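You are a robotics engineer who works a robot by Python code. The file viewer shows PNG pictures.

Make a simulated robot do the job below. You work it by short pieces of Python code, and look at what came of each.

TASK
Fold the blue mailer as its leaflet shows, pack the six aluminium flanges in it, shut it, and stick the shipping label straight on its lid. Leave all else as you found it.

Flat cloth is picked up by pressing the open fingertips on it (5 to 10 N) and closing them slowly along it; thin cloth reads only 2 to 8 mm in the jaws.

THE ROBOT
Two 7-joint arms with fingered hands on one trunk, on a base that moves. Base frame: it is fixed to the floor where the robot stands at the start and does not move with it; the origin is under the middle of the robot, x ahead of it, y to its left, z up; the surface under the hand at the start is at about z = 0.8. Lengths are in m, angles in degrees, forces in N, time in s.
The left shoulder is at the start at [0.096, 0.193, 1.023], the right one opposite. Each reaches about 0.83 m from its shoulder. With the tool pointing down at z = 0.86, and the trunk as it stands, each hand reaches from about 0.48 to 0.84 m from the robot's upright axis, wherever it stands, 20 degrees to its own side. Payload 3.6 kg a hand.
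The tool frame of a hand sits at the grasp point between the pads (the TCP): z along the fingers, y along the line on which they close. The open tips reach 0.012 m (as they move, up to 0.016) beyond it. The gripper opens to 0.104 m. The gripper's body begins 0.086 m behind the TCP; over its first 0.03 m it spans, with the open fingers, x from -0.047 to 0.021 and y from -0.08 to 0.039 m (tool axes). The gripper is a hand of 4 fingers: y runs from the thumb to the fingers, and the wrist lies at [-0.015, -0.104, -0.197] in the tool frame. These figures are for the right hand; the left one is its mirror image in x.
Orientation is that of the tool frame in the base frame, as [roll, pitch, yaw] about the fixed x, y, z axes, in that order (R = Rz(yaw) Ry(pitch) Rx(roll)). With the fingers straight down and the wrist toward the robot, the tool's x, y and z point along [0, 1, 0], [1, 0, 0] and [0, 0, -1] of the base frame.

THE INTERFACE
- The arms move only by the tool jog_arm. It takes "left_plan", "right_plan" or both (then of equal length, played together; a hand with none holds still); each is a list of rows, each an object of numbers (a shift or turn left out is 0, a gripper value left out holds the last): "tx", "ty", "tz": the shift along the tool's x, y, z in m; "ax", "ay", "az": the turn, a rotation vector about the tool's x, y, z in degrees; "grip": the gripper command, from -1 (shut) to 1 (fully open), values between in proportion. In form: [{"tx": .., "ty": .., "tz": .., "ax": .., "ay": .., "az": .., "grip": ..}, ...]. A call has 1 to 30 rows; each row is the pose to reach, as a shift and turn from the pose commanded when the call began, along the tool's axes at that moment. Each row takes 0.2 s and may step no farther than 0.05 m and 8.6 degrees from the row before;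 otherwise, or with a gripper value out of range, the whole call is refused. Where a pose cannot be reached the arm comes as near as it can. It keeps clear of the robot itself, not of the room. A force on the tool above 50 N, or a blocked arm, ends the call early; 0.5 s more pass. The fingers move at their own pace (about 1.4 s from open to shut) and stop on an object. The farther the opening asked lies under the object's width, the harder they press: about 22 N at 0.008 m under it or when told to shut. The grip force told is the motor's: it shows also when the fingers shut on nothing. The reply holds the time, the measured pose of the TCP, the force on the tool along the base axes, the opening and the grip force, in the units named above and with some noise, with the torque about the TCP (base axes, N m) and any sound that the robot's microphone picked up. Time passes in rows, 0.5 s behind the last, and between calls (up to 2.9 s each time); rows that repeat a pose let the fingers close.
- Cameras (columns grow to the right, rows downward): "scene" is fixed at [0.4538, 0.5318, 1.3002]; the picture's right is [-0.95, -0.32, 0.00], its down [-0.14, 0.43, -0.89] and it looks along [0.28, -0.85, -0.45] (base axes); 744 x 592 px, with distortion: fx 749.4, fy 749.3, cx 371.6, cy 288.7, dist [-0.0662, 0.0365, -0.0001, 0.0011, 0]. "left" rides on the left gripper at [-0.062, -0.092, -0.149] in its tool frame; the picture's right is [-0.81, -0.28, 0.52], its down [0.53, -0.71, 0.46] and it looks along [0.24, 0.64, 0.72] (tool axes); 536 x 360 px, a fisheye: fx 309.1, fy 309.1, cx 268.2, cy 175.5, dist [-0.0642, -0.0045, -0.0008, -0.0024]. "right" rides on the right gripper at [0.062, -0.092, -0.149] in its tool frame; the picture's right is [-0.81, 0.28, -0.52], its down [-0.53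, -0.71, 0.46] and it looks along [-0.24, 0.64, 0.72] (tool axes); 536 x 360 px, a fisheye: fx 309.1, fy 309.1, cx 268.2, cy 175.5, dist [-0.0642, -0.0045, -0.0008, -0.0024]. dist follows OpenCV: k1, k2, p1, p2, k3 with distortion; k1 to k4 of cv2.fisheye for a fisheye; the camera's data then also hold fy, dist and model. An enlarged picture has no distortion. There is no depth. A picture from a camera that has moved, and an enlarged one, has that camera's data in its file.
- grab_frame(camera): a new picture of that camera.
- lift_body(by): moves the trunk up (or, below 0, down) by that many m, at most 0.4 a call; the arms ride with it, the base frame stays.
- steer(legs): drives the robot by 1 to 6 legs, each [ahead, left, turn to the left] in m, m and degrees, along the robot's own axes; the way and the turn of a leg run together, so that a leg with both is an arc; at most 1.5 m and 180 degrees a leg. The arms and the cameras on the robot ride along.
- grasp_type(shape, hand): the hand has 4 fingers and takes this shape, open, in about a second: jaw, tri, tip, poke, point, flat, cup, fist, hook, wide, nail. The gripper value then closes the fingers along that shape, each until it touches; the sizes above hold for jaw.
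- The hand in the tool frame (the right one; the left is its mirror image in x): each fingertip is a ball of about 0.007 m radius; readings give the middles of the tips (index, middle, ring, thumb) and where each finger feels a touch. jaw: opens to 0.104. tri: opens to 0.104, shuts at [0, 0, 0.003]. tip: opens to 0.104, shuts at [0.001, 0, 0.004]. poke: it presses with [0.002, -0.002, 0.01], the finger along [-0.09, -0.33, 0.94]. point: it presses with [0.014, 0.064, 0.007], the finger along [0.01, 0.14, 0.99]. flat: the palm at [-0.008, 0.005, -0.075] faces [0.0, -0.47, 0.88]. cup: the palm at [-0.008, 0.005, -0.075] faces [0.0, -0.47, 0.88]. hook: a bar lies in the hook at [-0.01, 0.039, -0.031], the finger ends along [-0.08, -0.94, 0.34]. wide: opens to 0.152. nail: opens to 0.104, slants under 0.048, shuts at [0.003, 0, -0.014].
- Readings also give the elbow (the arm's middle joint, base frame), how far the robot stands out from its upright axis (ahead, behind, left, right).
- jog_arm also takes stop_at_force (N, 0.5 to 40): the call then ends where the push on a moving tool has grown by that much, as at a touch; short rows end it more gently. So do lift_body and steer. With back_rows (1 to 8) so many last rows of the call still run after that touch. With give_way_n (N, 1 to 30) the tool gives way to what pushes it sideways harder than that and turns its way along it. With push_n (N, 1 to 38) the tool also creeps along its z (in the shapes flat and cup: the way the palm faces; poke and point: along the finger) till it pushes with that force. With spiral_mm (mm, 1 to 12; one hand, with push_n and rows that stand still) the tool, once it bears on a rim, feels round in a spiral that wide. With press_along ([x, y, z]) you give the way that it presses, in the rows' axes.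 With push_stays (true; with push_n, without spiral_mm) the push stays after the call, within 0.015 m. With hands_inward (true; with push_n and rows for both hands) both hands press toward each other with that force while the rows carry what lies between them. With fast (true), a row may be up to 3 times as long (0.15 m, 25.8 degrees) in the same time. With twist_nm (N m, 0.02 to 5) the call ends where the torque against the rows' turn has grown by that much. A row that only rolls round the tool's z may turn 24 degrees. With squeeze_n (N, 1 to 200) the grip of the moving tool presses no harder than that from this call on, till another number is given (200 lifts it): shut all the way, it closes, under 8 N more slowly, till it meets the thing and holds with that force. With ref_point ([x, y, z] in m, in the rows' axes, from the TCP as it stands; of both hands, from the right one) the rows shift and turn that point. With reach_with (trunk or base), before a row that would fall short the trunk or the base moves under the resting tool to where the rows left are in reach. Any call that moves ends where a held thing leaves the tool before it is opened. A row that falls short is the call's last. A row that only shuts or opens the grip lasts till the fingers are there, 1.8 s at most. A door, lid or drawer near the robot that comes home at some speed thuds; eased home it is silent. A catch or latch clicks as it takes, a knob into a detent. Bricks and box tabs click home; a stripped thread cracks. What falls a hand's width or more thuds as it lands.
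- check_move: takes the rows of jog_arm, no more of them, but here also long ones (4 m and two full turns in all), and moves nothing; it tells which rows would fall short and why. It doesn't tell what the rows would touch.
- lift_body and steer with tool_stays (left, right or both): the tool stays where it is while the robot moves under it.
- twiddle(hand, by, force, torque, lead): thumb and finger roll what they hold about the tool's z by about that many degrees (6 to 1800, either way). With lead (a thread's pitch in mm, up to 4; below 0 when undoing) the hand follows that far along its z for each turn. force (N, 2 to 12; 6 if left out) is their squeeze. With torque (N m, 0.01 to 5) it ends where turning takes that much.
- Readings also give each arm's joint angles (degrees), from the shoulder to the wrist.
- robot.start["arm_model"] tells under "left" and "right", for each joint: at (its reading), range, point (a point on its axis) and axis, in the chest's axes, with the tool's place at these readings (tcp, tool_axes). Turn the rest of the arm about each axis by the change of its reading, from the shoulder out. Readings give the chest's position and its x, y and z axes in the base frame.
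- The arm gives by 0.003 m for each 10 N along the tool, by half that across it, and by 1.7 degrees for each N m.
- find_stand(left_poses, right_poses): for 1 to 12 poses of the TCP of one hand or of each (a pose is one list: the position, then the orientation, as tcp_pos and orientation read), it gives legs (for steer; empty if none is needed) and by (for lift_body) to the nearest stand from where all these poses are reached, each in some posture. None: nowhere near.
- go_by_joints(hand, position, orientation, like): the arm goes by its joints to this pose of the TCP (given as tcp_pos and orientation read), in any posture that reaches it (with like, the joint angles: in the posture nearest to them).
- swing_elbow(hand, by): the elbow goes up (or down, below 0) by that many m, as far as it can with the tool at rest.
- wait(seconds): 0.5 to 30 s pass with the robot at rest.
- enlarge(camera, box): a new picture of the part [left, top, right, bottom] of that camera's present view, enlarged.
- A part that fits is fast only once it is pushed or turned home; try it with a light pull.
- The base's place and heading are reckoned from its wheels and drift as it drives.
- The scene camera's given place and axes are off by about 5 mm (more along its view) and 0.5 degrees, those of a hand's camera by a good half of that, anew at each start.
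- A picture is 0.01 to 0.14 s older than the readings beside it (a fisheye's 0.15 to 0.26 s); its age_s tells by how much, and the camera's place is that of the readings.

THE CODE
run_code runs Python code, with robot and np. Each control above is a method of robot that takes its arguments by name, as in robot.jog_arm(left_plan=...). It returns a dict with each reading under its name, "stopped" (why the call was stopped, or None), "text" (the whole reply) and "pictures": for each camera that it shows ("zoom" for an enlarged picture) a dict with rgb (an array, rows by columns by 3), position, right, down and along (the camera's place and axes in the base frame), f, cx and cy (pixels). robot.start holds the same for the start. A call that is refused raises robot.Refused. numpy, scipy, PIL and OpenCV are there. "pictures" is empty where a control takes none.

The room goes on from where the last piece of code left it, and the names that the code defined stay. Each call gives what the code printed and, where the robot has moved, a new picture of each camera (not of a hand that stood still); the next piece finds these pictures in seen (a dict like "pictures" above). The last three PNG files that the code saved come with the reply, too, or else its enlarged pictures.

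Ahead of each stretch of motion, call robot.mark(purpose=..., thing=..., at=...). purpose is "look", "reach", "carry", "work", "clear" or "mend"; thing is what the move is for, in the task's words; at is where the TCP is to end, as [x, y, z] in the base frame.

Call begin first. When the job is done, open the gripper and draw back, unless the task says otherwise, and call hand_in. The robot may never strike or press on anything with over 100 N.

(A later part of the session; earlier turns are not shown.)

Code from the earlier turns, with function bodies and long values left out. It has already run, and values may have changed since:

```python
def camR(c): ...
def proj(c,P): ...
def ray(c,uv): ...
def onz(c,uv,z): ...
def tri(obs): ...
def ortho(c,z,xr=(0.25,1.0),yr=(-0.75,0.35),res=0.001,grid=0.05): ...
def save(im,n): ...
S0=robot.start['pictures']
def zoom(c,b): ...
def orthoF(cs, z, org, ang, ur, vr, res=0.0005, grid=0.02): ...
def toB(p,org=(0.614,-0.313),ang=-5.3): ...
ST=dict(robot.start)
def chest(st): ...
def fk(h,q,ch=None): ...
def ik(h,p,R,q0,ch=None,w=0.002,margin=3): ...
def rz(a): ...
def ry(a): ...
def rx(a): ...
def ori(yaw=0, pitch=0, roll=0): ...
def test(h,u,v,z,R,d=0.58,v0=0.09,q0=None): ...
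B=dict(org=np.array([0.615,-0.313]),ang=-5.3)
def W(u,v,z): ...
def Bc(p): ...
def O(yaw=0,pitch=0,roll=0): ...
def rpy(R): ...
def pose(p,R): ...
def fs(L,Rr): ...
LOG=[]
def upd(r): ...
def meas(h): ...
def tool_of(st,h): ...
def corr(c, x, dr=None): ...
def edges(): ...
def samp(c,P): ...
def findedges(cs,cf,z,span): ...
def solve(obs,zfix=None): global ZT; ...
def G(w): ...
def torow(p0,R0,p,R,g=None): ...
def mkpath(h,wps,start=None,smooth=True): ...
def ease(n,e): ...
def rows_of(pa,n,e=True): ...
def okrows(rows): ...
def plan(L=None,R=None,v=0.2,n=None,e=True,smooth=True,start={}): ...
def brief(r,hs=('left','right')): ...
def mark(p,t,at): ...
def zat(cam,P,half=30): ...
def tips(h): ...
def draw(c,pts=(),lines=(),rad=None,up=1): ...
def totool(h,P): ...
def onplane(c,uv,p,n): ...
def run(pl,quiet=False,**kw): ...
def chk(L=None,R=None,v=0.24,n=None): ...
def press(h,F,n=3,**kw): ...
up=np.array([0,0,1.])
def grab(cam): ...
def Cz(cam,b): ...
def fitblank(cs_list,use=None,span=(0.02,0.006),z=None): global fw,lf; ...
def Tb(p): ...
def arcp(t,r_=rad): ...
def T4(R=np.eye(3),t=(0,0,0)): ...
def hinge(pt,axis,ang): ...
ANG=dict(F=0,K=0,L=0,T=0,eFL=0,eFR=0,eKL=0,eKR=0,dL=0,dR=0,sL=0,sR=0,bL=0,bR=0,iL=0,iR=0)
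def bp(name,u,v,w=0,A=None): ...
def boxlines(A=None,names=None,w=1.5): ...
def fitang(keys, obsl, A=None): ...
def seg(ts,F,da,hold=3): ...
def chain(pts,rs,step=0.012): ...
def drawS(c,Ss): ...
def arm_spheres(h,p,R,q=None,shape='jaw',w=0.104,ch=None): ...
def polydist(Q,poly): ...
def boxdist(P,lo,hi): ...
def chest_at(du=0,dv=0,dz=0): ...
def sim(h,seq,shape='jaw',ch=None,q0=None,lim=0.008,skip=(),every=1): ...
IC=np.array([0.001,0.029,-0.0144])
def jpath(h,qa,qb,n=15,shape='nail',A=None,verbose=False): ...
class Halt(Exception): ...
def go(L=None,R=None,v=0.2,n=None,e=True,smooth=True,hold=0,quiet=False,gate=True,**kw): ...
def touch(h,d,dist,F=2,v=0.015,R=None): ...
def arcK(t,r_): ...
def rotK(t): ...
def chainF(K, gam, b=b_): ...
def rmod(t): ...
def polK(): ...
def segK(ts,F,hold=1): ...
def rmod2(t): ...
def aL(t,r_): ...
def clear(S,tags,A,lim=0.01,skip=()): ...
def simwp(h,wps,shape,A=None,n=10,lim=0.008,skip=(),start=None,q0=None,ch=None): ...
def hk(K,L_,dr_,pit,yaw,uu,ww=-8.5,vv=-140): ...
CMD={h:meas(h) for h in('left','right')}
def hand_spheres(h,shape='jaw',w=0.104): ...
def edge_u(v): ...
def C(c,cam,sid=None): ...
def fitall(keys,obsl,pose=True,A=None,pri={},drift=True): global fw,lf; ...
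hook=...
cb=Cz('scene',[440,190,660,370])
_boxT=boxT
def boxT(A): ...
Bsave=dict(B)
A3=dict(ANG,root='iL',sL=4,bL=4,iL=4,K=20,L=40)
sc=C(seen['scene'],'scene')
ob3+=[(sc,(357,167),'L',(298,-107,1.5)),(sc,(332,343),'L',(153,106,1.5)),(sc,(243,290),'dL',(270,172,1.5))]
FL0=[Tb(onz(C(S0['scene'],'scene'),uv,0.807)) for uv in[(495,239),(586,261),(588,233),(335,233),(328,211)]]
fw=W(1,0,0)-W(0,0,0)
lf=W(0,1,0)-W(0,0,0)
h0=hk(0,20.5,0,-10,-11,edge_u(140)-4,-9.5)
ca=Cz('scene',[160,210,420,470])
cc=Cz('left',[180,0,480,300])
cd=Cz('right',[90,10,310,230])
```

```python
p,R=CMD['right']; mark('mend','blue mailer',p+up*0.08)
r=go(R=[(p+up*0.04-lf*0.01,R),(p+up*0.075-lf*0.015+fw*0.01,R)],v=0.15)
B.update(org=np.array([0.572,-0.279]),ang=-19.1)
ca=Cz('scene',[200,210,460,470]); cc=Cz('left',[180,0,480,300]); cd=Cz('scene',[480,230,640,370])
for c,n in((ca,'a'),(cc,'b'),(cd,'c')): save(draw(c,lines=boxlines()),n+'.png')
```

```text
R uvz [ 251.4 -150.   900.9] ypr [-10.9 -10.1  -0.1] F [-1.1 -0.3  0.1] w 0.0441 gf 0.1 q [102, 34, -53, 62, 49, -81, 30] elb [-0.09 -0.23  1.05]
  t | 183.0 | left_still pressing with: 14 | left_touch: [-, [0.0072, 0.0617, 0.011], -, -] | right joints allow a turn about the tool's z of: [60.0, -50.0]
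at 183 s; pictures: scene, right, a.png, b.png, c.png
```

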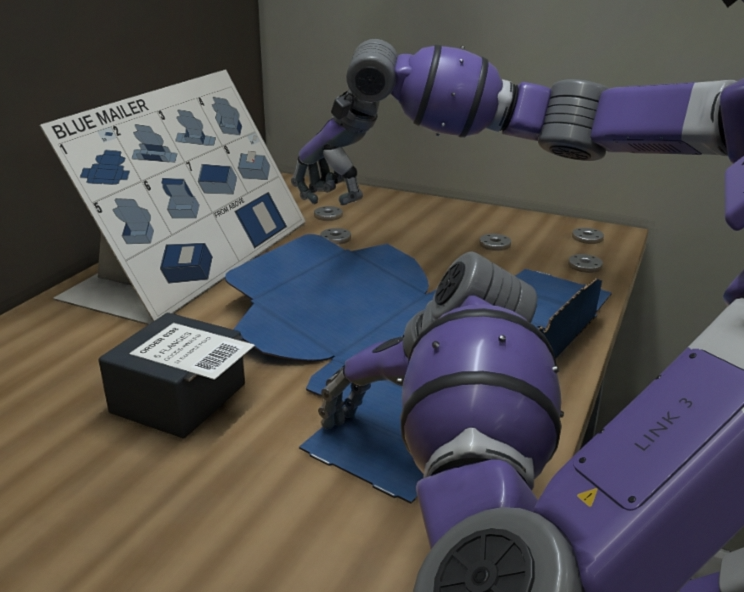

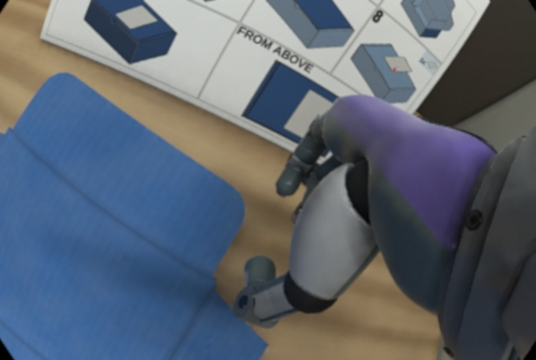

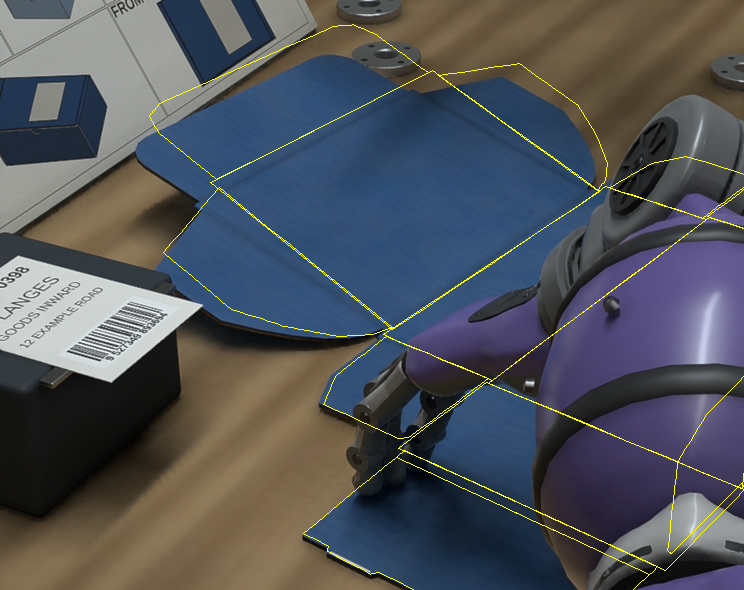

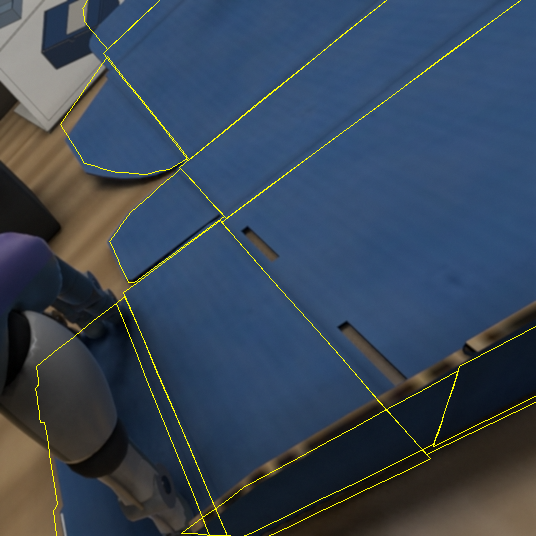

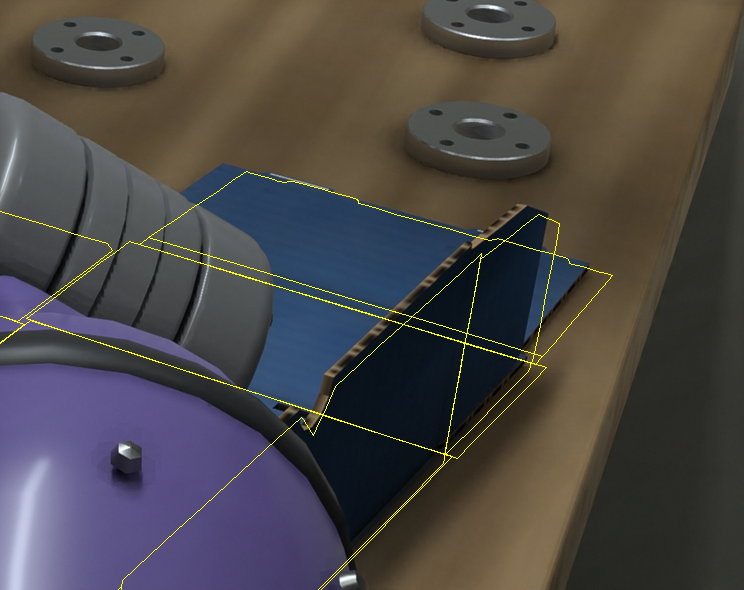

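```python
ob=[(ca,(319,404),'eKL',(133,186.7,1.5)),(ca,(302,536),'iL',(70.5,272.3,1.5)),(ca,(196,202),'L',(298,107,1.5)),(ca,(415,89),'L',(298,-107,1.5)),(ca,(502,78),'dR',(270,-172,1.5)),(ca,(390,329),'L',(153,106,1.5)),
(cd,(223,163),'iR',(70.5,-272.3,1.5)),(cd,(588,264),'iR',(-70.5,-272.3,1.5)),(cd,(329,374),'F',(-151,-11,0)),(cc,(344,321),'floor',(-24.5,109.5,1.5)),(cc,(247,226),'floor',(55.5,109.5,1.5)),(cc,(108,243),'eKL',(133,186.7,1.5)),(cc,(184,161),'L',(153,106,1.5))]
fitall(['L','F'],ob)
CMD['left']=meas('left'); pl_,Rl=CMD['left']; print(Bc(pl_),Tb(W(0,0,0)))
hold=(W(-0.02,0.035,0.8135),O(-82,2))
wl=[(pl_+up*0.012+fw*0.002,None,G(0.095)),(W(0.012,0.19,0.84),O(-35,0),G(0.08)),(W(-0.008,0.10,0.84),O(-68,0),G(0.095)),(hold[0]+up*0.008,hold[1],1.0)]
q=simwp('left',wl,'jaw',n=16,lim=0.012,skip=('table','iL','bL','sL','floor'))
Bt=dict(org=np.array([0.612,-0.306]),ang=-5.0); Bn=dict(B)
def Wt(b,u,v,z): a__=np.radians(b['ang']); return np.array([b['org'][0]+u*np.cos(a__)-v*np.sin(a__),b['org'][1]+u*np.sin(a__)+v*np.cos(a__),z])
print(Tb(Wt(Bt,0,0,0)))
sim('left',[(Wt(Bt,-0.02,0.035,0.8135),ori(-82+Bt['ang'],2),0.104,ANG)],'jaw',q0=q,skip=('table','floor','F','eFL','sL','K'))
```

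```text
{'L': 13.9, 'F': 88.4} pose [ 0.5775 -0.2816] -17.83 soff [-0.0016  0.0006 -0.0102] res mm [0.7 1.2 1.9 0.5 0.9 2.5 1.1 0.5 1.4 0.9 1.1 1.2 1.6]
[-0.0036  0.2079  0.8128] [-0.0431  0.0286  0.    ]
left ikerr 0.0000 [86, 28, -71, 113, 74, -65, -20] {}
[-0.0064  0.0075  0.    ]
0 [ 13.  17. 814.]  [84, 24, -71, 110, 63, -64, -6] {}
at 183 s; pictures: none, as the robot has not moved
```

```python
mark('mend','blue mailer',Wt(Bt,-0.02,0.035,0.8135))
r=go(L=wl,v=0.2)
r=press('left',7,5)
p,R=CMD['left']; pb_=Bc(p); Rb=rz(-Bn['ang'])@R
wp=[]
for s_ in(0.33,0.66,1.0):
    b=dict(org=Bn['org']+(Bt['org']-Bn['org'])*s_,ang=Bn['ang']+(Bt['ang']-Bn['ang'])*s_); wp.append((Wt(b,*pb_),rz(b['ang'])@Rb))
r=go(L=wp,v=0.05,push_n=7)
r=press('left',24,6,push_stays=True)
B.update(Bt); fw=W(1,0,0)-W(0,0,0); lf=W(0,1,0)-W(0,0,0)
ca=Cz('scene',[160,210,420,470]); cc=Cz('left',[180,0,536,340]); cd=Cz('right',[60,10,310,330])
for c,n in((ca,'a'),(cc,'b'),(cd,'c')): save(draw(c,lines=boxlines()),n+'.png')
```

```text
L uvz [-23.7  33.7 814.9] ypr [-82.1   1.6  -2.2] F [-0.1  0.4 -0.6] w 0.1004 gf 0.0 q [85, 28, -72, 112, 76, -65, -20] elb [-0.17  0.39  0.97]
  t | 186.2 | left joints allow a turn about the tool's z of: [170.0, -100.0]
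L uvz [-23.6  33.5 812.6] ypr [-82.1   2.2  -2.2] F [-0.4  0.9  6.8] w 0.0989 gf 0.1 q [85, 28, -72, 112, 75, -64, -21] elb [-0.17  0.39  0.97]
  t | 187.7 | left_mean force: [-0.18, 0.96, 5.52] | left_touch: [-, [0.0151, 0.0605, 0.0112], -, [-0.0007, -0.0594, 0.006]] | right_mean force: [0.18, -0.09, -0.08] | left joints allow a turn about the tool's z of: [170.0, -100.0]
L uvz [  8.7  15.7 812.7] ypr [-69.2   1.9  -2.1] F [-2.3  0.1  7.1] w 0.1009 gf 0.0 q [84, 24, -71, 109, 65, -64, -6] elb [-0.16  0.37  0.96]
  t | 190.0 | left_touch: [-, [0.0165, 0.0605, 0.0115], -, [-0.0002, -0.0586, 0.0079]] | left joints allow a turn about the tool's z of: [170.0, -90.0]
L uvz [  9.3  15.4 812.4] ypr [-69.1   2.6  -1.8] F [-4.   4.4 22.9] w 0.1009 gf 0.0 q [84, 24, -71, 109, 64, -63, -6] elb [-0.16  0.37  0.96]
  t | 191.7 | left_mean force: [-2.15, 4.56, 21.46] | left_still pressing with: 24 | left_touch: [-, [0.0156, 0.0614, 0.0119], -, [0.0, -0.06, 0.0069]] | right_mean force: [0.08, 0.2, 0.16] | left joints allow a turn about the tool's z of: [170.0, -90.0]
at 192 s; pictures: scene, left, a.png, b.png, c.png
```

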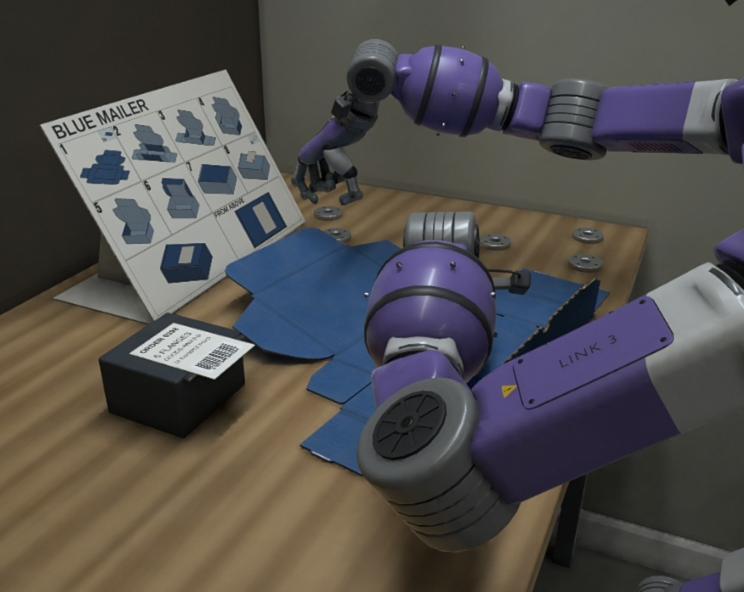

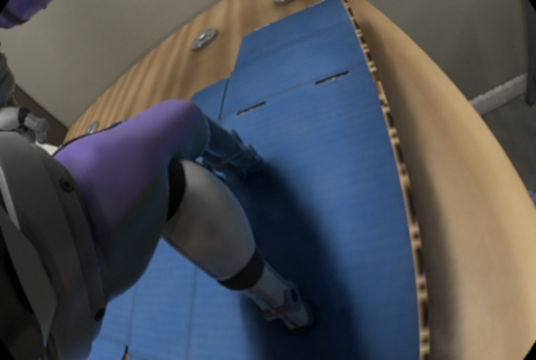

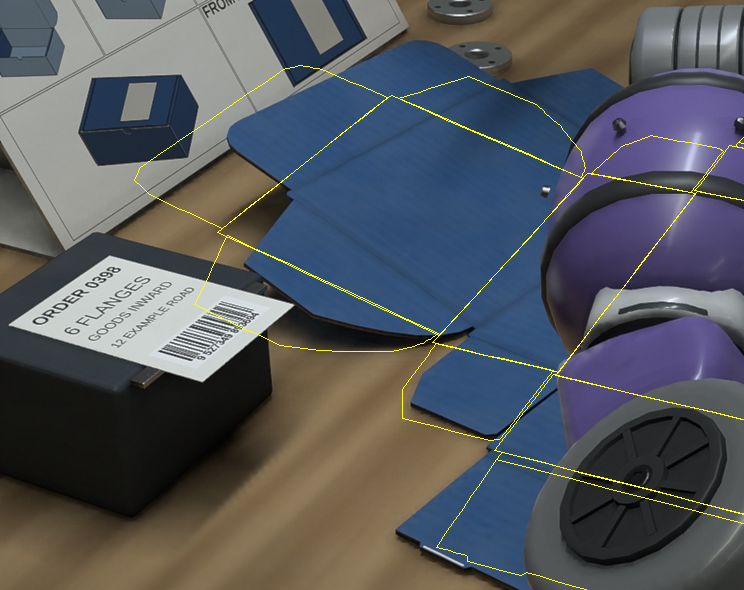

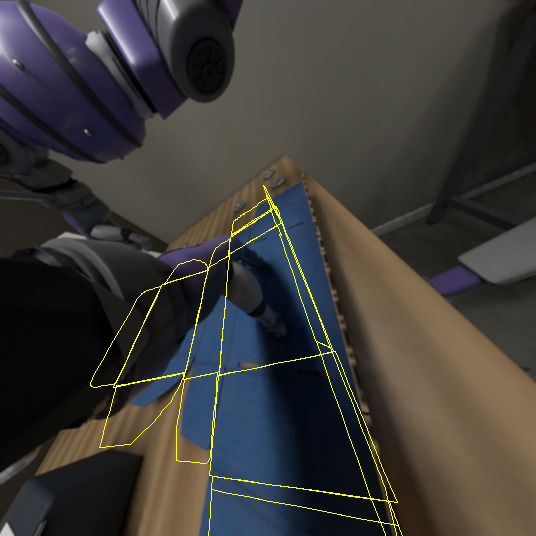

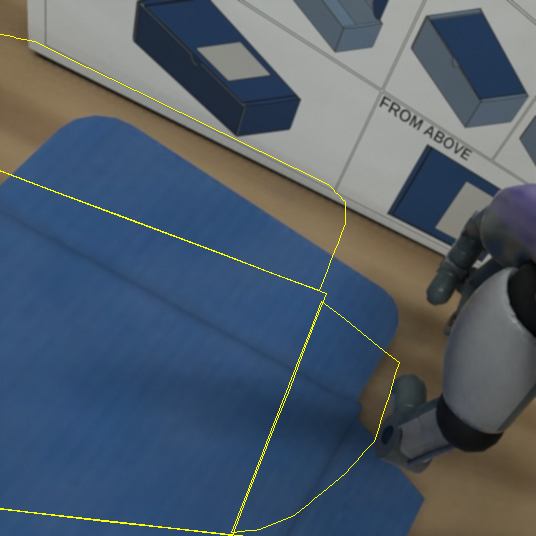

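```python
B.update(Bn); fw=W(1,0,0)-W(0,0,0); lf=W(0,1,0)-W(0,0,0)
print('robot',Bc(np.r_[ST['robot x, y, heading'][:2],0]),ST['robot x, y, heading'][2]-B['ang'])
def chest_for(u,v,head):
    cp,cR=chest(ST); x,y,hd=ST['robot x, y, heading']; Rr_=rz(B['ang']+head-hd); n=W(u,v,0)
    return n+Rr_@(cp-[x,y,0]),Rr_@cR
def leg_to(u,v,head):
    x,y,hd=ST['robot x, y, heading']; d=rz(-hd)@(W(u,v,0)-[x,y,0]); dt=B['ang']+head-hd
    # a leg is an arc: undo the chord rotation and shortening
    t=np.radians(dt); k=1 if abs(t)<1e-6 else (t/2)/np.sin(t/2); d=rz(-dt/2)@d*k
    return [float(d[0]),float(d[1]),float(dt)]
ch=chest_for(-0.45,0.10,0); print(leg_to(-0.45,0.10,0),Tb(W(-0.45,0.10,0)))
hook=[hk(K,L_,dr_,pit,yaw,edge_u(140)-ov) for K,L_,dr_,pit,yaw,ov in[(0,18,3,-14,-12,4),(8,30,5,-10,-12,6),(20,39,9,-8,-8,8),(35,45,12,-5,0,9),(55,45,12,0,15,11),(75,45,12,0,32,14),(95,45,12,-5,45,17),(108,45,12,-12,52,18),(120,45,12,-20,55,18)]]
q=sim('right',hook,'nail',ch=ch,lim=0.012,skip=('dR',))
for x in hook[3:7]: sim('left',[(*meas('left'),0.1,x[3])],'jaw',ch=ch,lim=0.03,skip=('table','floor','F','sL','eFL','bL','iL'))
sim('left',[(W(0,0.235,0.813),O(-15,2),0.104,hook[-1][3])],'jaw',ch=ch,lim=0.03,skip=('table','floor','sL','bL','iL'))
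```

```text
robot [-0.4093  0.0151  0.    ] 13.131858196756692
[-0.03075509881784382, 0.0892252297236723, -13.131858196756692] [-0.4608  0.2236  0.    ]
0 [ 241. -135.  826.]  [98, 25, -56, 51, 47, -75, 31] {}
1 [ 221. -135.  874.]  [97, 33, -54, 70, 46, -82, 39] {}
2 [ 181. -138.  919.]  [97, 40, -52, 86, 50, -88, 41] {}
3 [ 130. -142.  950.]  [94, 50, -48, 103, 56, -89, 39] {}
4 [  72. -149.  965.]  [88, 64, -43, 117, 66, -78, 30] {}
5 [  15. -157.  960.]  [82, 77, -41, 124, 82, -67, 11] {}
6 [ -36. -163.  937.]  [78, 84, -42, 127, 92, -65, -4] {}
7 [ -64. -166.  916.]  [78, 83, -44, 129, 92, -71, -9] {'index/L': 10}
8 [ -86. -168.  893.]  [78, 80, -47, 131, 87, -78, -7] {'index/L': 6}
0 [  9.  15. 812.]  [84, 24, -68, 105, 58, -62, 3] {'middle/K': 29, 'ring/K': 16}
0 [  9.  15. 812.]  [84, 24, -68, 105, 58, -62, 3] {'middle/K': 29, 'ring/K': 16}
0 [  9.  15. 812.]  [84, 24, -68, 105, 58, -62, 3] {'middle/K': 29, 'ring/K': 14, 'ring/L': 17, 'palm/L': 10, 'wrist/L': -4, 'drum/L': -11, 'wrist/T': -3, 'drum/T': -9, 'palm/dL': 21, 'wrist/dL': -4, 'drum/dL': -15}
0 [  9.  15. 812.]  [84, 24, -68, 105, 58, -62, 3] {'middle/K': 20, 'ring/K': 1, 'palm/K': 15, 'index/L': 12, 'middle/L': 1, 'ring/L': -12, 'thumb/L': 0, 'palm/L': -18, 'wrist/L': -22, 'cam/L': 17, 'drum/L': -3, 'palm/T': 22, 'wrist/T': 2, 'cam/T': 5, 'drum/T': -2, 'thumb/dL': 29, 'palm/dL': 12, 'wrist/dL': -11, 'cam/dL': 24, 'drum/dL': -2, 'fore/dL': 9}
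0 [  0. 235. 813.]  [62, 53, -50, 133, 29, -77, 50] {'index/eKL': 17}
at 192 s; pictures: none, as the robot has not moved
```

```python
SK=('table','floor','sL','bL','iL')
holdA=(W(-0.035,0.122,0.8135),O(-88,2)); holdB=(W(-0.015,0.232,0.8135),O(-80,2))
for K in(60,70,80,88):
    print(K); sim('left',[(*holdA,0.104,dict(ANG,K=K,L=46))],'jaw',ch=ch,lim=0.025,skip=SK)
for K in(80,100,110,122):
    print(K); sim('left',[(*holdB,0.056,dict(ANG,K=K,L=46))],'jaw',ch=ch,lim=0.025,skip=SK)
```

```text
60
0 [-35. 122. 814.]  [82, 43, -66, 115, 79, -62, -26] {}
70
0 [-35. 122. 814.]  [82, 43, -66, 115, 79, -62, -26] {}
80
0 [-35. 122. 814.]  [82, 43, -66, 115, 79, -62, -26] {'palm/dL': 18, 'wrist/dL': 14}
88
0 [-35. 122. 814.]  [82, 43, -66, 115, 79, -62, -26] {'palm/L': 21, 'palm/dL': -5, 'wrist/dL': -8}
80
0 [-15. 232. 814.]  [77, 59, -59, 114, 90, -58, -37] {}
100
0 [-15. 232. 814.]  [77, 59, -59, 114, 90, -58, -37] {}
110
0 [-15. 232. 814.]  [77, 59, -59, 114, 90, -58, -37] {'ring/eKL': 24, 'index/dL': 22, 'palm/dL': 24}
122
0 [-15. 232. 814.]  [77, 59, -59, 114, 90, -58, -37] {'ring/eKL': 14, 'index/dL': 16}
at 192 s; pictures: none, as the robot has not moved
```

```python
mark('mend','blue mailer',meas('left')[0])
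r=upd(robot.steer(legs=[leg_to(-0.45,0.10,0)],tool_stays='left')); brief(r); print(Bc(np.r_[ST['robot x, y, heading'][:2],0]),ST['robot x, y, heading'][2]-B['ang'],ST['stands out'])
CMD={h:meas(h) for h in('left','right')}
ANG['L']=17.5
ca=Cz('scene',[200,210,460,470]); cc=Cz('left',[180,20,440,330]); cd=Cz('right',[60,60,330,330])
for c,n in((ca,'a'),(cc,'b'),(cd,'c')): save(draw(c,lines=boxlines()),n+'.png')
```

```text
L uvz [ 10.4  12.5 811.8] ypr [-69.2   2.4  -1.8] F [ 0.3 -0.1 23.8] w 0.1014 gf 0.1 q [84, 23, -68, 104, 58, -63, 2] elb [-0.12  0.38  0.96]
R uvz [ 237.  -180.5  901.6] ypr [-11.7  -9.9  -0.1] F [-0.2  0.7  0. ] w 0.0441 gf 0.0 q [102, 34, -53, 61, 49, -81, 30] elb [-0.1  -0.25  1.06]
  t | 194.8 | left_still pressing with: 24 | left_touch: [-, [0.0149, 0.0622, 0.0112], -, [0.0002, -0.0613, 0.0057]]
[-0.4435  0.0969  0.    ] -0.5681418032433072 [0.76, 0.271, 0.355, 0.42]
at 195 s; pictures: scene, right, left, a.png, b.png, c.png
```

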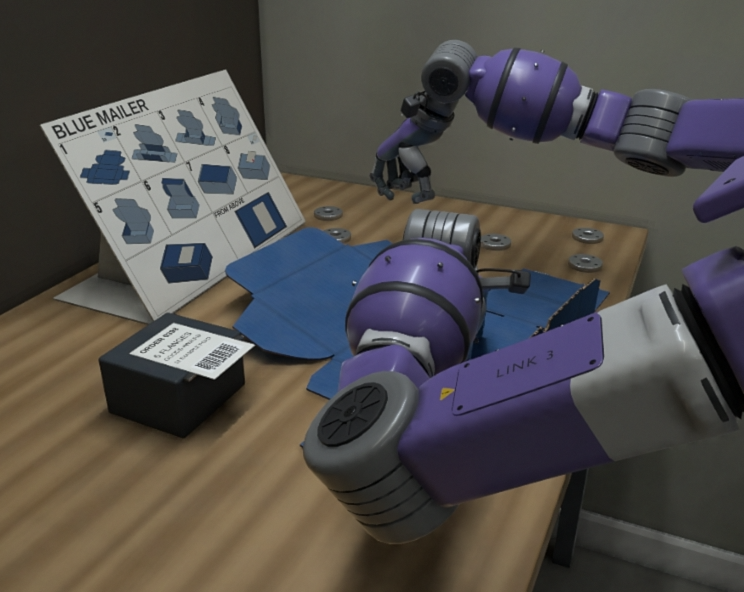

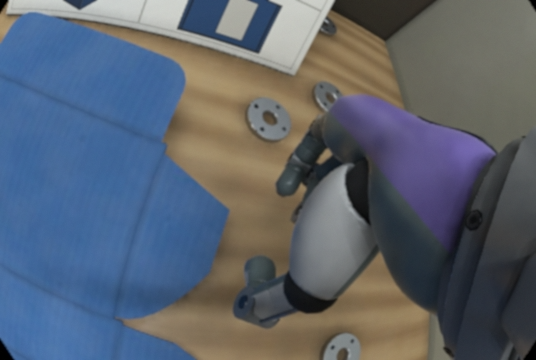

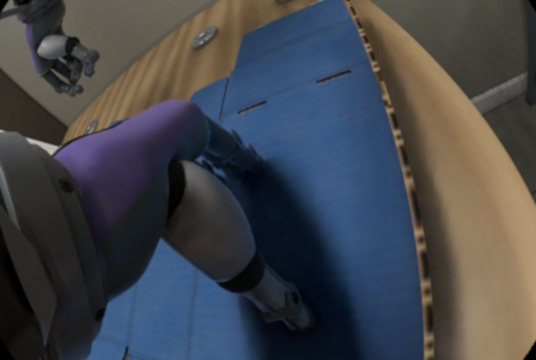

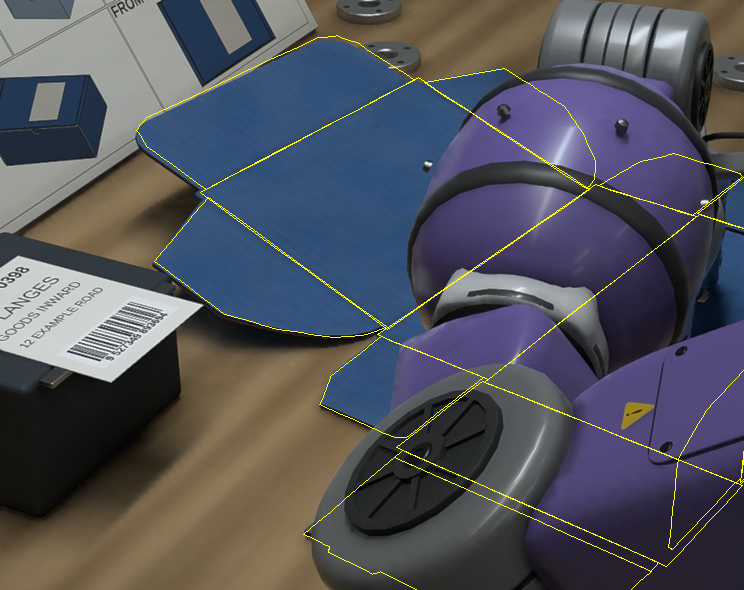

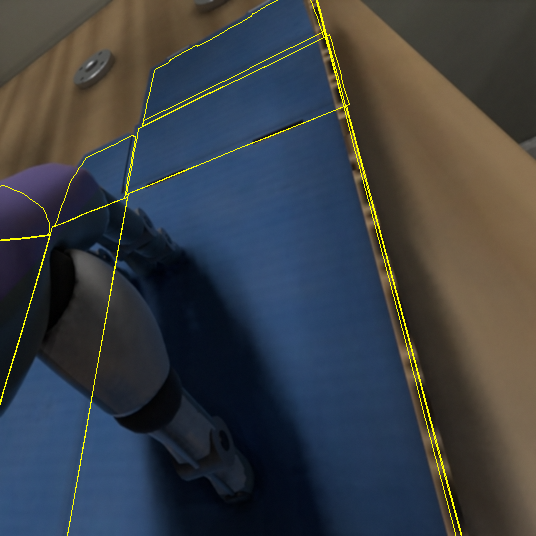

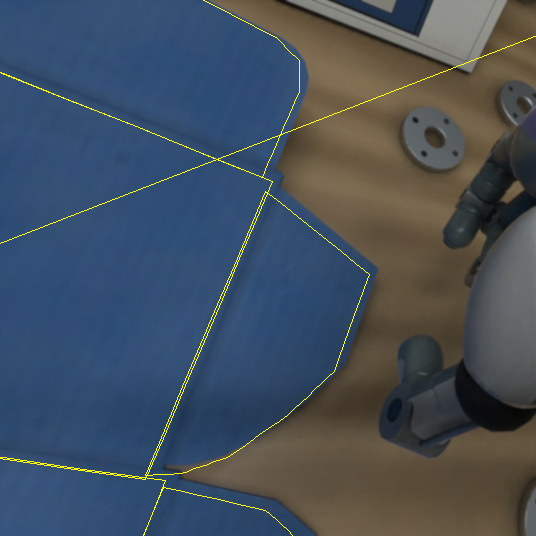

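```python
ob=[(ca,(319,404),'eKL',(133,186.7,1.5)),(ca,(302,536),'iL',(70.5,272.3,1.5)),(ca,(198,193),'L',(298,107,1.5)),(ca,(152,263),'dL',(270,172,1.5)),(ca,(389,329),'L',(153,106,1.5)),
(cd,(284,175),'L',(298,-107,1.5)),(cd,(378,268),'dR',(270,-172,1.5)),(cd,(163,467),'L',(153,-106,1.5)),(cd,(279,500),'eKR',(145.5,-163,1.5)),(cc,(153,68),'iR',(70.5,-272.3,1.5)),(cc,(303,120),'floor',(-55.5,-113.5,1.5))]
fitall(['L'],ob); fitall(['L'],ob)
holdA=(W(-0.033,0.122,0.8135),O(-88,2))
def relift(h,dz=0.012):
    # after a press the commanded pose lies below the measured one: aim from an estimate of it
    p,R=meas(h); F=np.array(ST[h+'_contact_force']); z=R[:,2]; dlt=-(0.00015*F+0.00015*(F@z)*z); CMD[h]=(p+dlt*0.5,R)
relift('left'); pl_=meas('left')[0]
wl=[(pl_+up*0.014,O(-70,2)),(W(-0.025,0.10,0.828),O(-85,2)),(holdA[0]+up*0.006,holdA[1])]
Lr=ANG['L']; h_pre=hk(0,Lr,0,-14,-12,edge_u(140)+13,-10.5)
simwp('left',wl,'jaw',skip=SK); simwp('right',[(h_pre[0]+up*0.03+fw*0.003,h_pre[1]),h_pre[:2]],'nail',lim=0.01)
mark('reach','blue mailer back wall and lid',h_pre[0])
r=go(L=wl,R=[(h_pre[0]+up*0.03+fw*0.003,h_pre[1]),h_pre[:2]],v=0.13)
r=press('left',26,7,push_stays=True)
cd=zat('right',meas('right')[0]+meas('right')[1]@IC,70); save(draw(cd,lines=boxlines()),'a.png'); save(draw(zat('scene',meas('right')[0],60),lines=boxlines()),'b.png')
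```

```text
{'L': 17.4} pose [ 0.579  -0.2882] -17.55 soff [-0.0009 -0.0057 -0.0095] res mm [0.7 1.  0.3 0.7 2.6 1.6 0.9 0.6 0.6 2.2 1.1]
{'L': 17.4} pose [ 0.579  -0.2883] -17.54 soff [-0.0006 -0.0064 -0.0082] res mm [1.  0.7 0.3 0.7 2.4 1.6 0.9 0.5 0.6 2.2 1. ]
left ikerr 0.0000 [82, 42, -65, 115, 79, -63, -25] {}
right ikerr 0.0000 [102, 19, -55, 37, 48, -71, 25] {'index/dR': (8, 8), 'curl/dR': (5, 9)}
L uvz [-32.2 121.7 813.5] ypr [-87.9   1.6   0.1] F [-0.2 -1.   3.2] w 0.102 gf 0.2 q [82, 41, -65, 114, 78, -63, -26] elb [-0.17  0.48  0.98]
R uvz [ 259.8 -134.4  826.1] ypr [-12.2 -14.1  -0.1] F [-0.5  0.3  0.1] w 0.0439 gf 0.1 q [102, 19, -54, 36, 47, -71, 24] elb [-0.08 -0.17  1.05]
  t | 196.7 | left_touch: [-, -, -, [-0.0003, -0.0595, 0.0075]] | left joints allow a turn about the tool's z of: [170.0, -100.0] | right joints allow a turn about the tool's z of: [30.0, -20.0]
L uvz [-32.  121.5 813.1] ypr [-88.3   2.2   0.3] F [-2.3  4.5 27.9] w 0.0951 gf 0.1 q [81, 41, -65, 114, 79, -62, -27] elb [-0.17  0.48  0.98]
  t | 198.6 | left_mean force: [-0.6, 1.8, 22.49] | left_still pressing with: 26 | left_touch: [-, [0.009, 0.0615, 0.0117], -, [-0.003, -0.066, 0.0066]] | right_mean force: [-0.15, 0.07, 0.0] | left joints allow a turn about the tool's z of: [170.0, -100.0]
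at 201 s; pictures: scene, right, left, a.png, b.png
```

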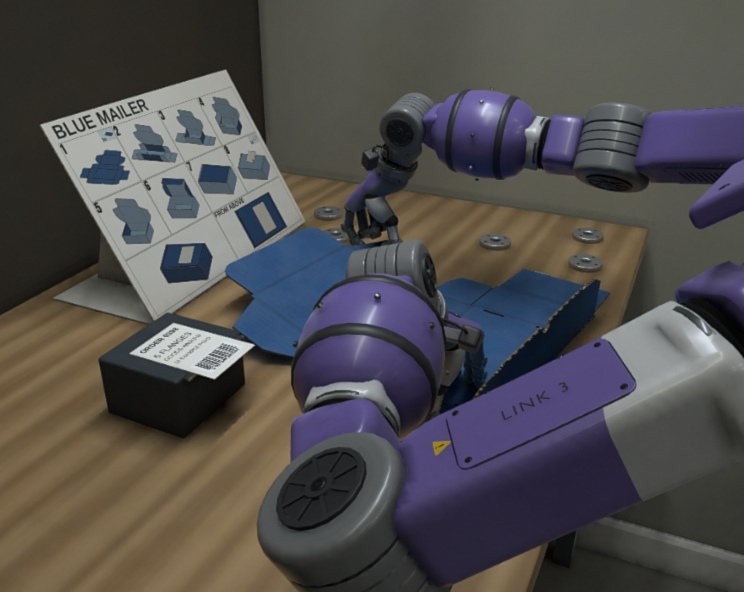

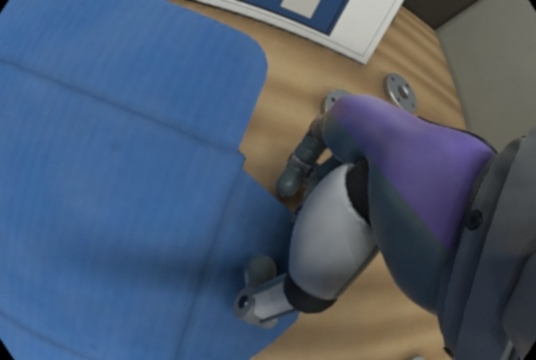

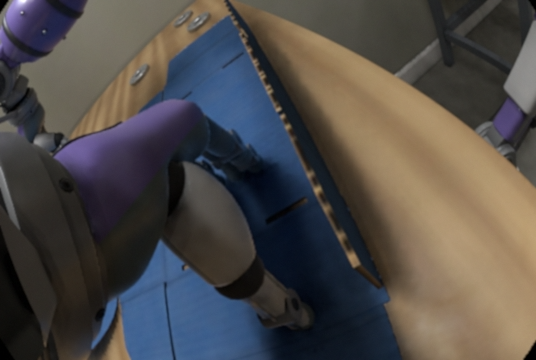

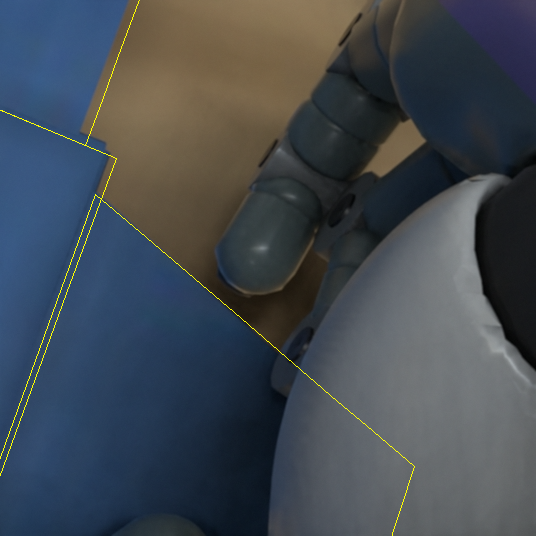

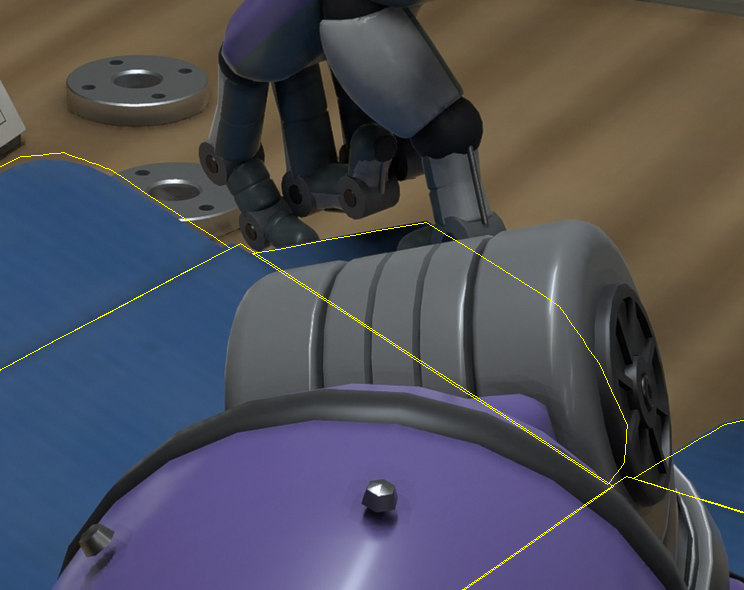

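```python
CMD['right']=meas('right')
hook=[hk(K,L_,dr_,pit,yaw,edge_u(140)-ov,ww) for K,L_,dr_,pit,yaw,ov,ww in[(0,Lr,0,-14,-12,4,-10),(3,Lr+7,3,-12,-12,5,-8.5),(9,31,5,-10,-12,6,-8.5),(20,39,9,-8,-8,8,-8.5),(35,45,12,-5,0,9,-8.5),(55,45,12,0,15,11,-8.5),(68,45,12,0,26,13,-8.5),(80,45,12,0,36,15,-8.5)]]
mark('work','blue mailer back wall and lid',hook[-1][0])
r=go(R=[x[:2] for x in hook[:6]],v=0.085)
A1=dict(hook[5][3]); ca=Cz('scene',[200,60,560,470]); save(draw(ca,lines=boxlines(A1)),'a.png'); save(draw(Cz('right',[0,20,330,350]),lines=boxlines(A1,['K','L','dR','T','eKR','floor'])),'b.png')
```

```text
R uvz [  73.7 -149.7  966.5] ypr [15.  -0.1 -0.1] F [1.  0.2 0.8] w 0.0432 gf 0.0 q [87, 63, -42, 116, 66, -79, 27] elb [-0.24 -0.36  1.06]
  t | 206.6 | left_still pressing with: 26 | left_touch: [-, [0.0088, 0.0623, 0.012], -, [-0.0034, -0.0653, 0.0078]] | right_touch: [[0.0032, 0.0238, -0.0133], -, -, -] | right joints allow a turn about the tool's z of: [150.0, -180.0]
at 208 s; pictures: scene, right, a.png, b.png
```

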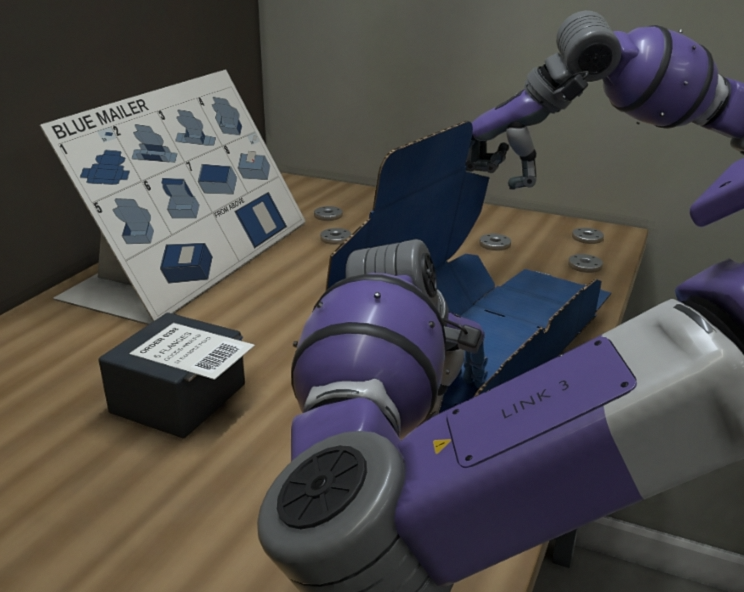

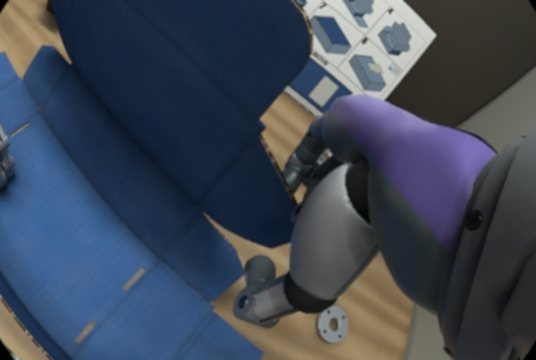

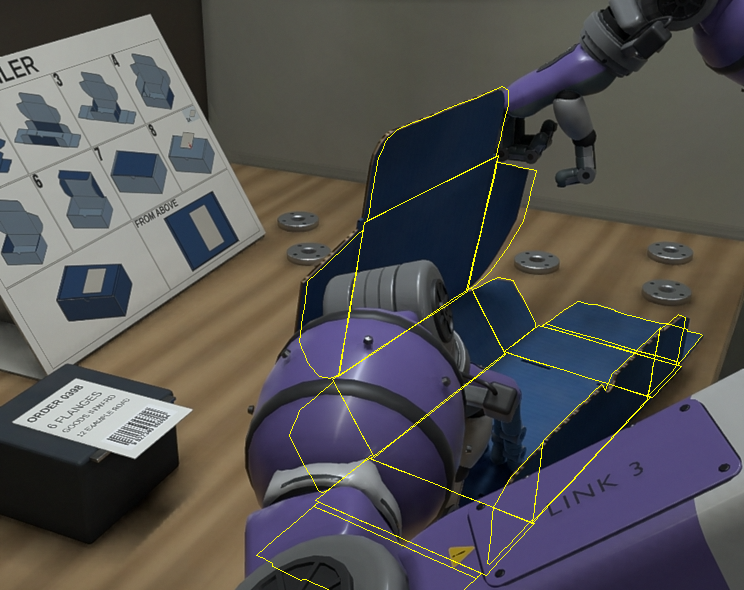

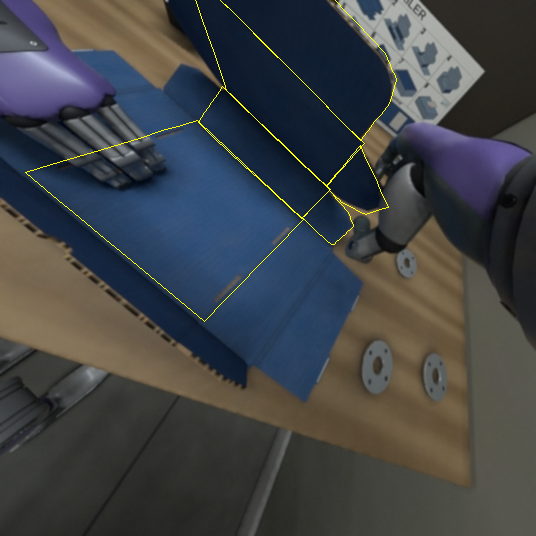

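```python
wp=[hk(68,44,11,0,26,edge_u(140)-13)[:2],hk(82,43,11,0,36,edge_u(140)-15)[:2]]
r=go(R=wp,v=0.08)
wp=[hk(68,33,6,0,27,edge_u(140)-14)[:2],hk(50,18,0,0,14,edge_u(140)-11,-11)[:2]]
r=go(R=wp,v=0.1)
ANG.update(K=50,L=18,dR=0)
ca=Cz('scene',[220,80,520,400]); cd=Cz('right',[20,0,300,280]); save(draw(ca,lines=boxlines()),'a.png'); save(draw(cd,lines=boxlines(ANG,['K','L','dR','T','eKR','floor'])),'b.png')
```

```text
R uvz [   0.1 -157.6  958.2] ypr [35.9  0.2  0. ] F [0.4 0.8 1.2] w 0.0427 gf 0.0 q [76, 80, -37, 124, 86, -65, 4] elb [-0.31 -0.39  1.1 ]
  t | 212.6 | left_still pressing with: 26 | left_touch: [-, [0.009, 0.0619, 0.0107], -, [-0.003, -0.0663, 0.0072]] | right_touch: [[0.0053, 0.0254, -0.0056], -, -, -] | right joints allow a turn about the tool's z of: [150.0, -180.0]
R uvz [ 153.7 -150.1  949.3] ypr [13.9 -0.2  0.2] F [-0.3 -0.4 -0.3] w 0.0431 gf 0.0 q [92, 51, -46, 96, 61, -77, 19] elb [-0.18 -0.32  1.05]
  t | 216.0 | left_still pressing with: 26 | left_touch: [-, [0.0086, 0.0624, 0.0108], -, [-0.0028, -0.0655, 0.0067]] | right joints allow a turn about the tool's z of: [150.0, -90.0]
at 217 s; pictures: scene, right, a.png, b.png
```

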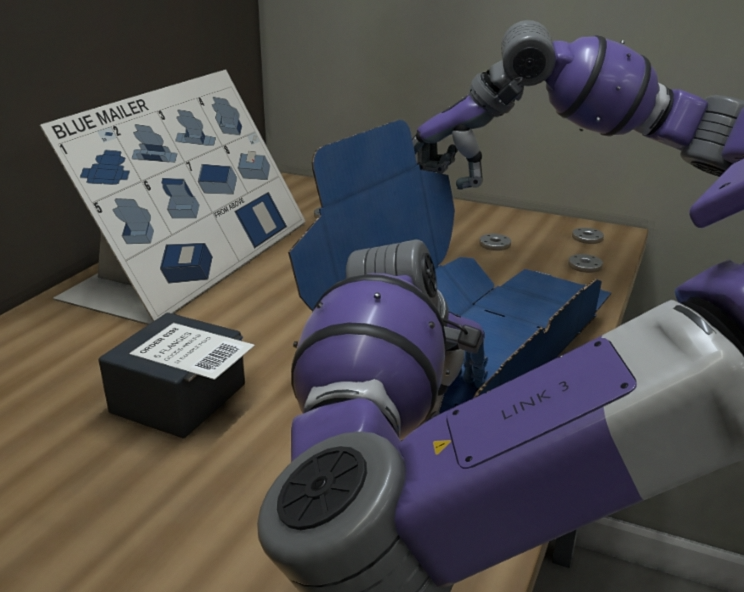

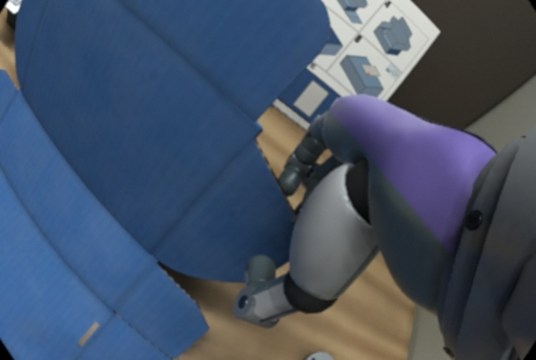

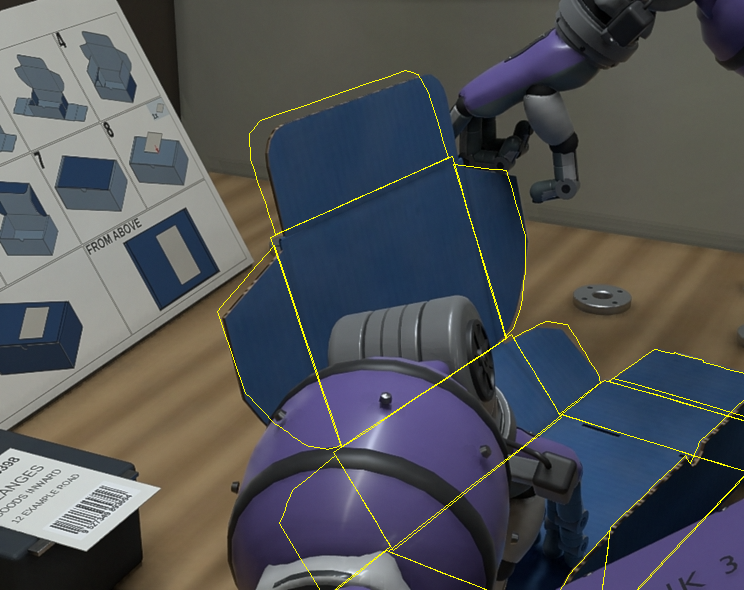

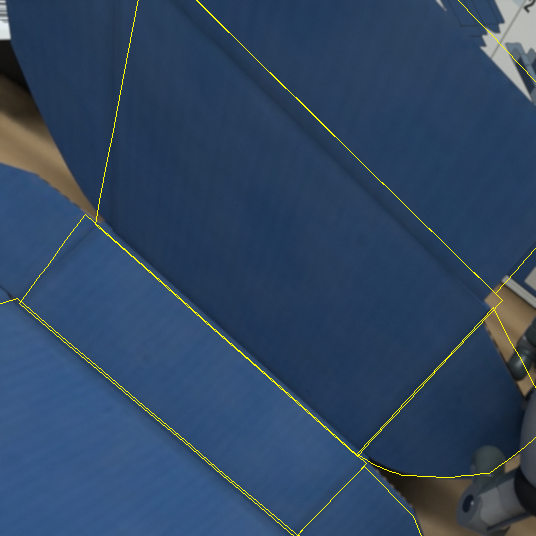

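```python
ANG.update(K=48.5,L=22,T=4)
holdB=(W(-0.015,0.231,0.8135),O(-80,2))
relift('left'); pl_=meas('left')[0]
wl=[(pl_+up*0.013,O(-88,2),G(0.09)),(W(-0.018,0.215,0.826),O(-82,2),G(0.056)),(holdB[0]+up*0.004,holdB[1],G(0.056))]
simwp('left',wl,'jaw',skip=SK)
mark('work','blue mailer back wall and lid',hk(119,45,12,-20,55,edge_u(140)-18)[0])
r=go(L=wl,v=0.15)
r=press('left',30,8,push_stays=True)
if sum(x is not None for x in ST['left_touch'])<2 or ST['left_touch'][3] is None: raise Halt('hold')
wp=[hk(62,32,6,0,22,edge_u(140)-13)[:2],hk(80,44,11,0,35,edge_u(140)-15)[:2],hk(93,45,11,-5,44,edge_u(140)-17)[:2],hk(104,45,11,-10,50,edge_u(140)-18)[:2]]
r=go(R=wp,v=0.085)
A1=dict(ANG,K=104,L=45,dR=11); ca=Cz('scene',[330,120,660,420]); cd=Cz('right',[20,60,320,360]); cc=Cz('left',[150,0,450,250])
for c,n in((ca,'a'),(cc,'b'),(cd,'c')): save(draw(c,lines=boxlines(A1)),n+'.png')
```

```text
left ikerr 0.0000 [78, 58, -59, 114, 89, -59, -35] {}
L uvz [-13.8 233.9 813.8] ypr [-79.8   1.5  -0.4] F [-0.8 -3.3 10.2] w 0.053 gf 16.0 q [76, 58, -58, 114, 88, -59, -35] elb [-0.23  0.55  1.01]
  t | 220.1 | left_touch: [[-0.0086, 0.0455, 0.0127], -, -, -] | left joints allow a turn about the tool's z of: [170.0, -110.0]
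L uvz [-14.6 234.8 813.5] ypr [-79.7   1.4   0.1] F [-1.3  2.6 29.9] w 0.0718 gf 0.1 q [76, 58, -58, 114, 88, -59, -36] elb [-0.23  0.55  1.01]
  t | 222.2 | left_mean force: [-1.01, -5.51, 27.57] | left_still pressing with: 30 | left_touch: [[-0.0103, 0.0395, 0.0125], [0.0088, 0.0394, 0.0116], -, [-0.0036, -0.0578, 0.0091]] | right_mean force: [-0.02, 0.03, -0.13] | left joints allow a turn about the tool's z of: [170.0, -110.0]
R uvz [ -53.7 -167.2  924.8] ypr [ 50.  -10.    0.2] F [ 0.6 -1.7  0.1] w 0.0434 gf 0.1 q [72, 82, -37, 126, 92, -71, -9] elb [-0.32 -0.39  1.1 ]
  t | 226.2 | left_still pressing with: 30 | left_touch: [-, -, -, [-0.0039, -0.0384, 0.0114]] | right_touch: [[0.0049, 0.0314, -0.0079], -, -, -] | right joints allow a turn about the tool's z of: [80.0, -180.0]
at 226 s; pictures: scene, right, left, a.png, b.png, c.png
```

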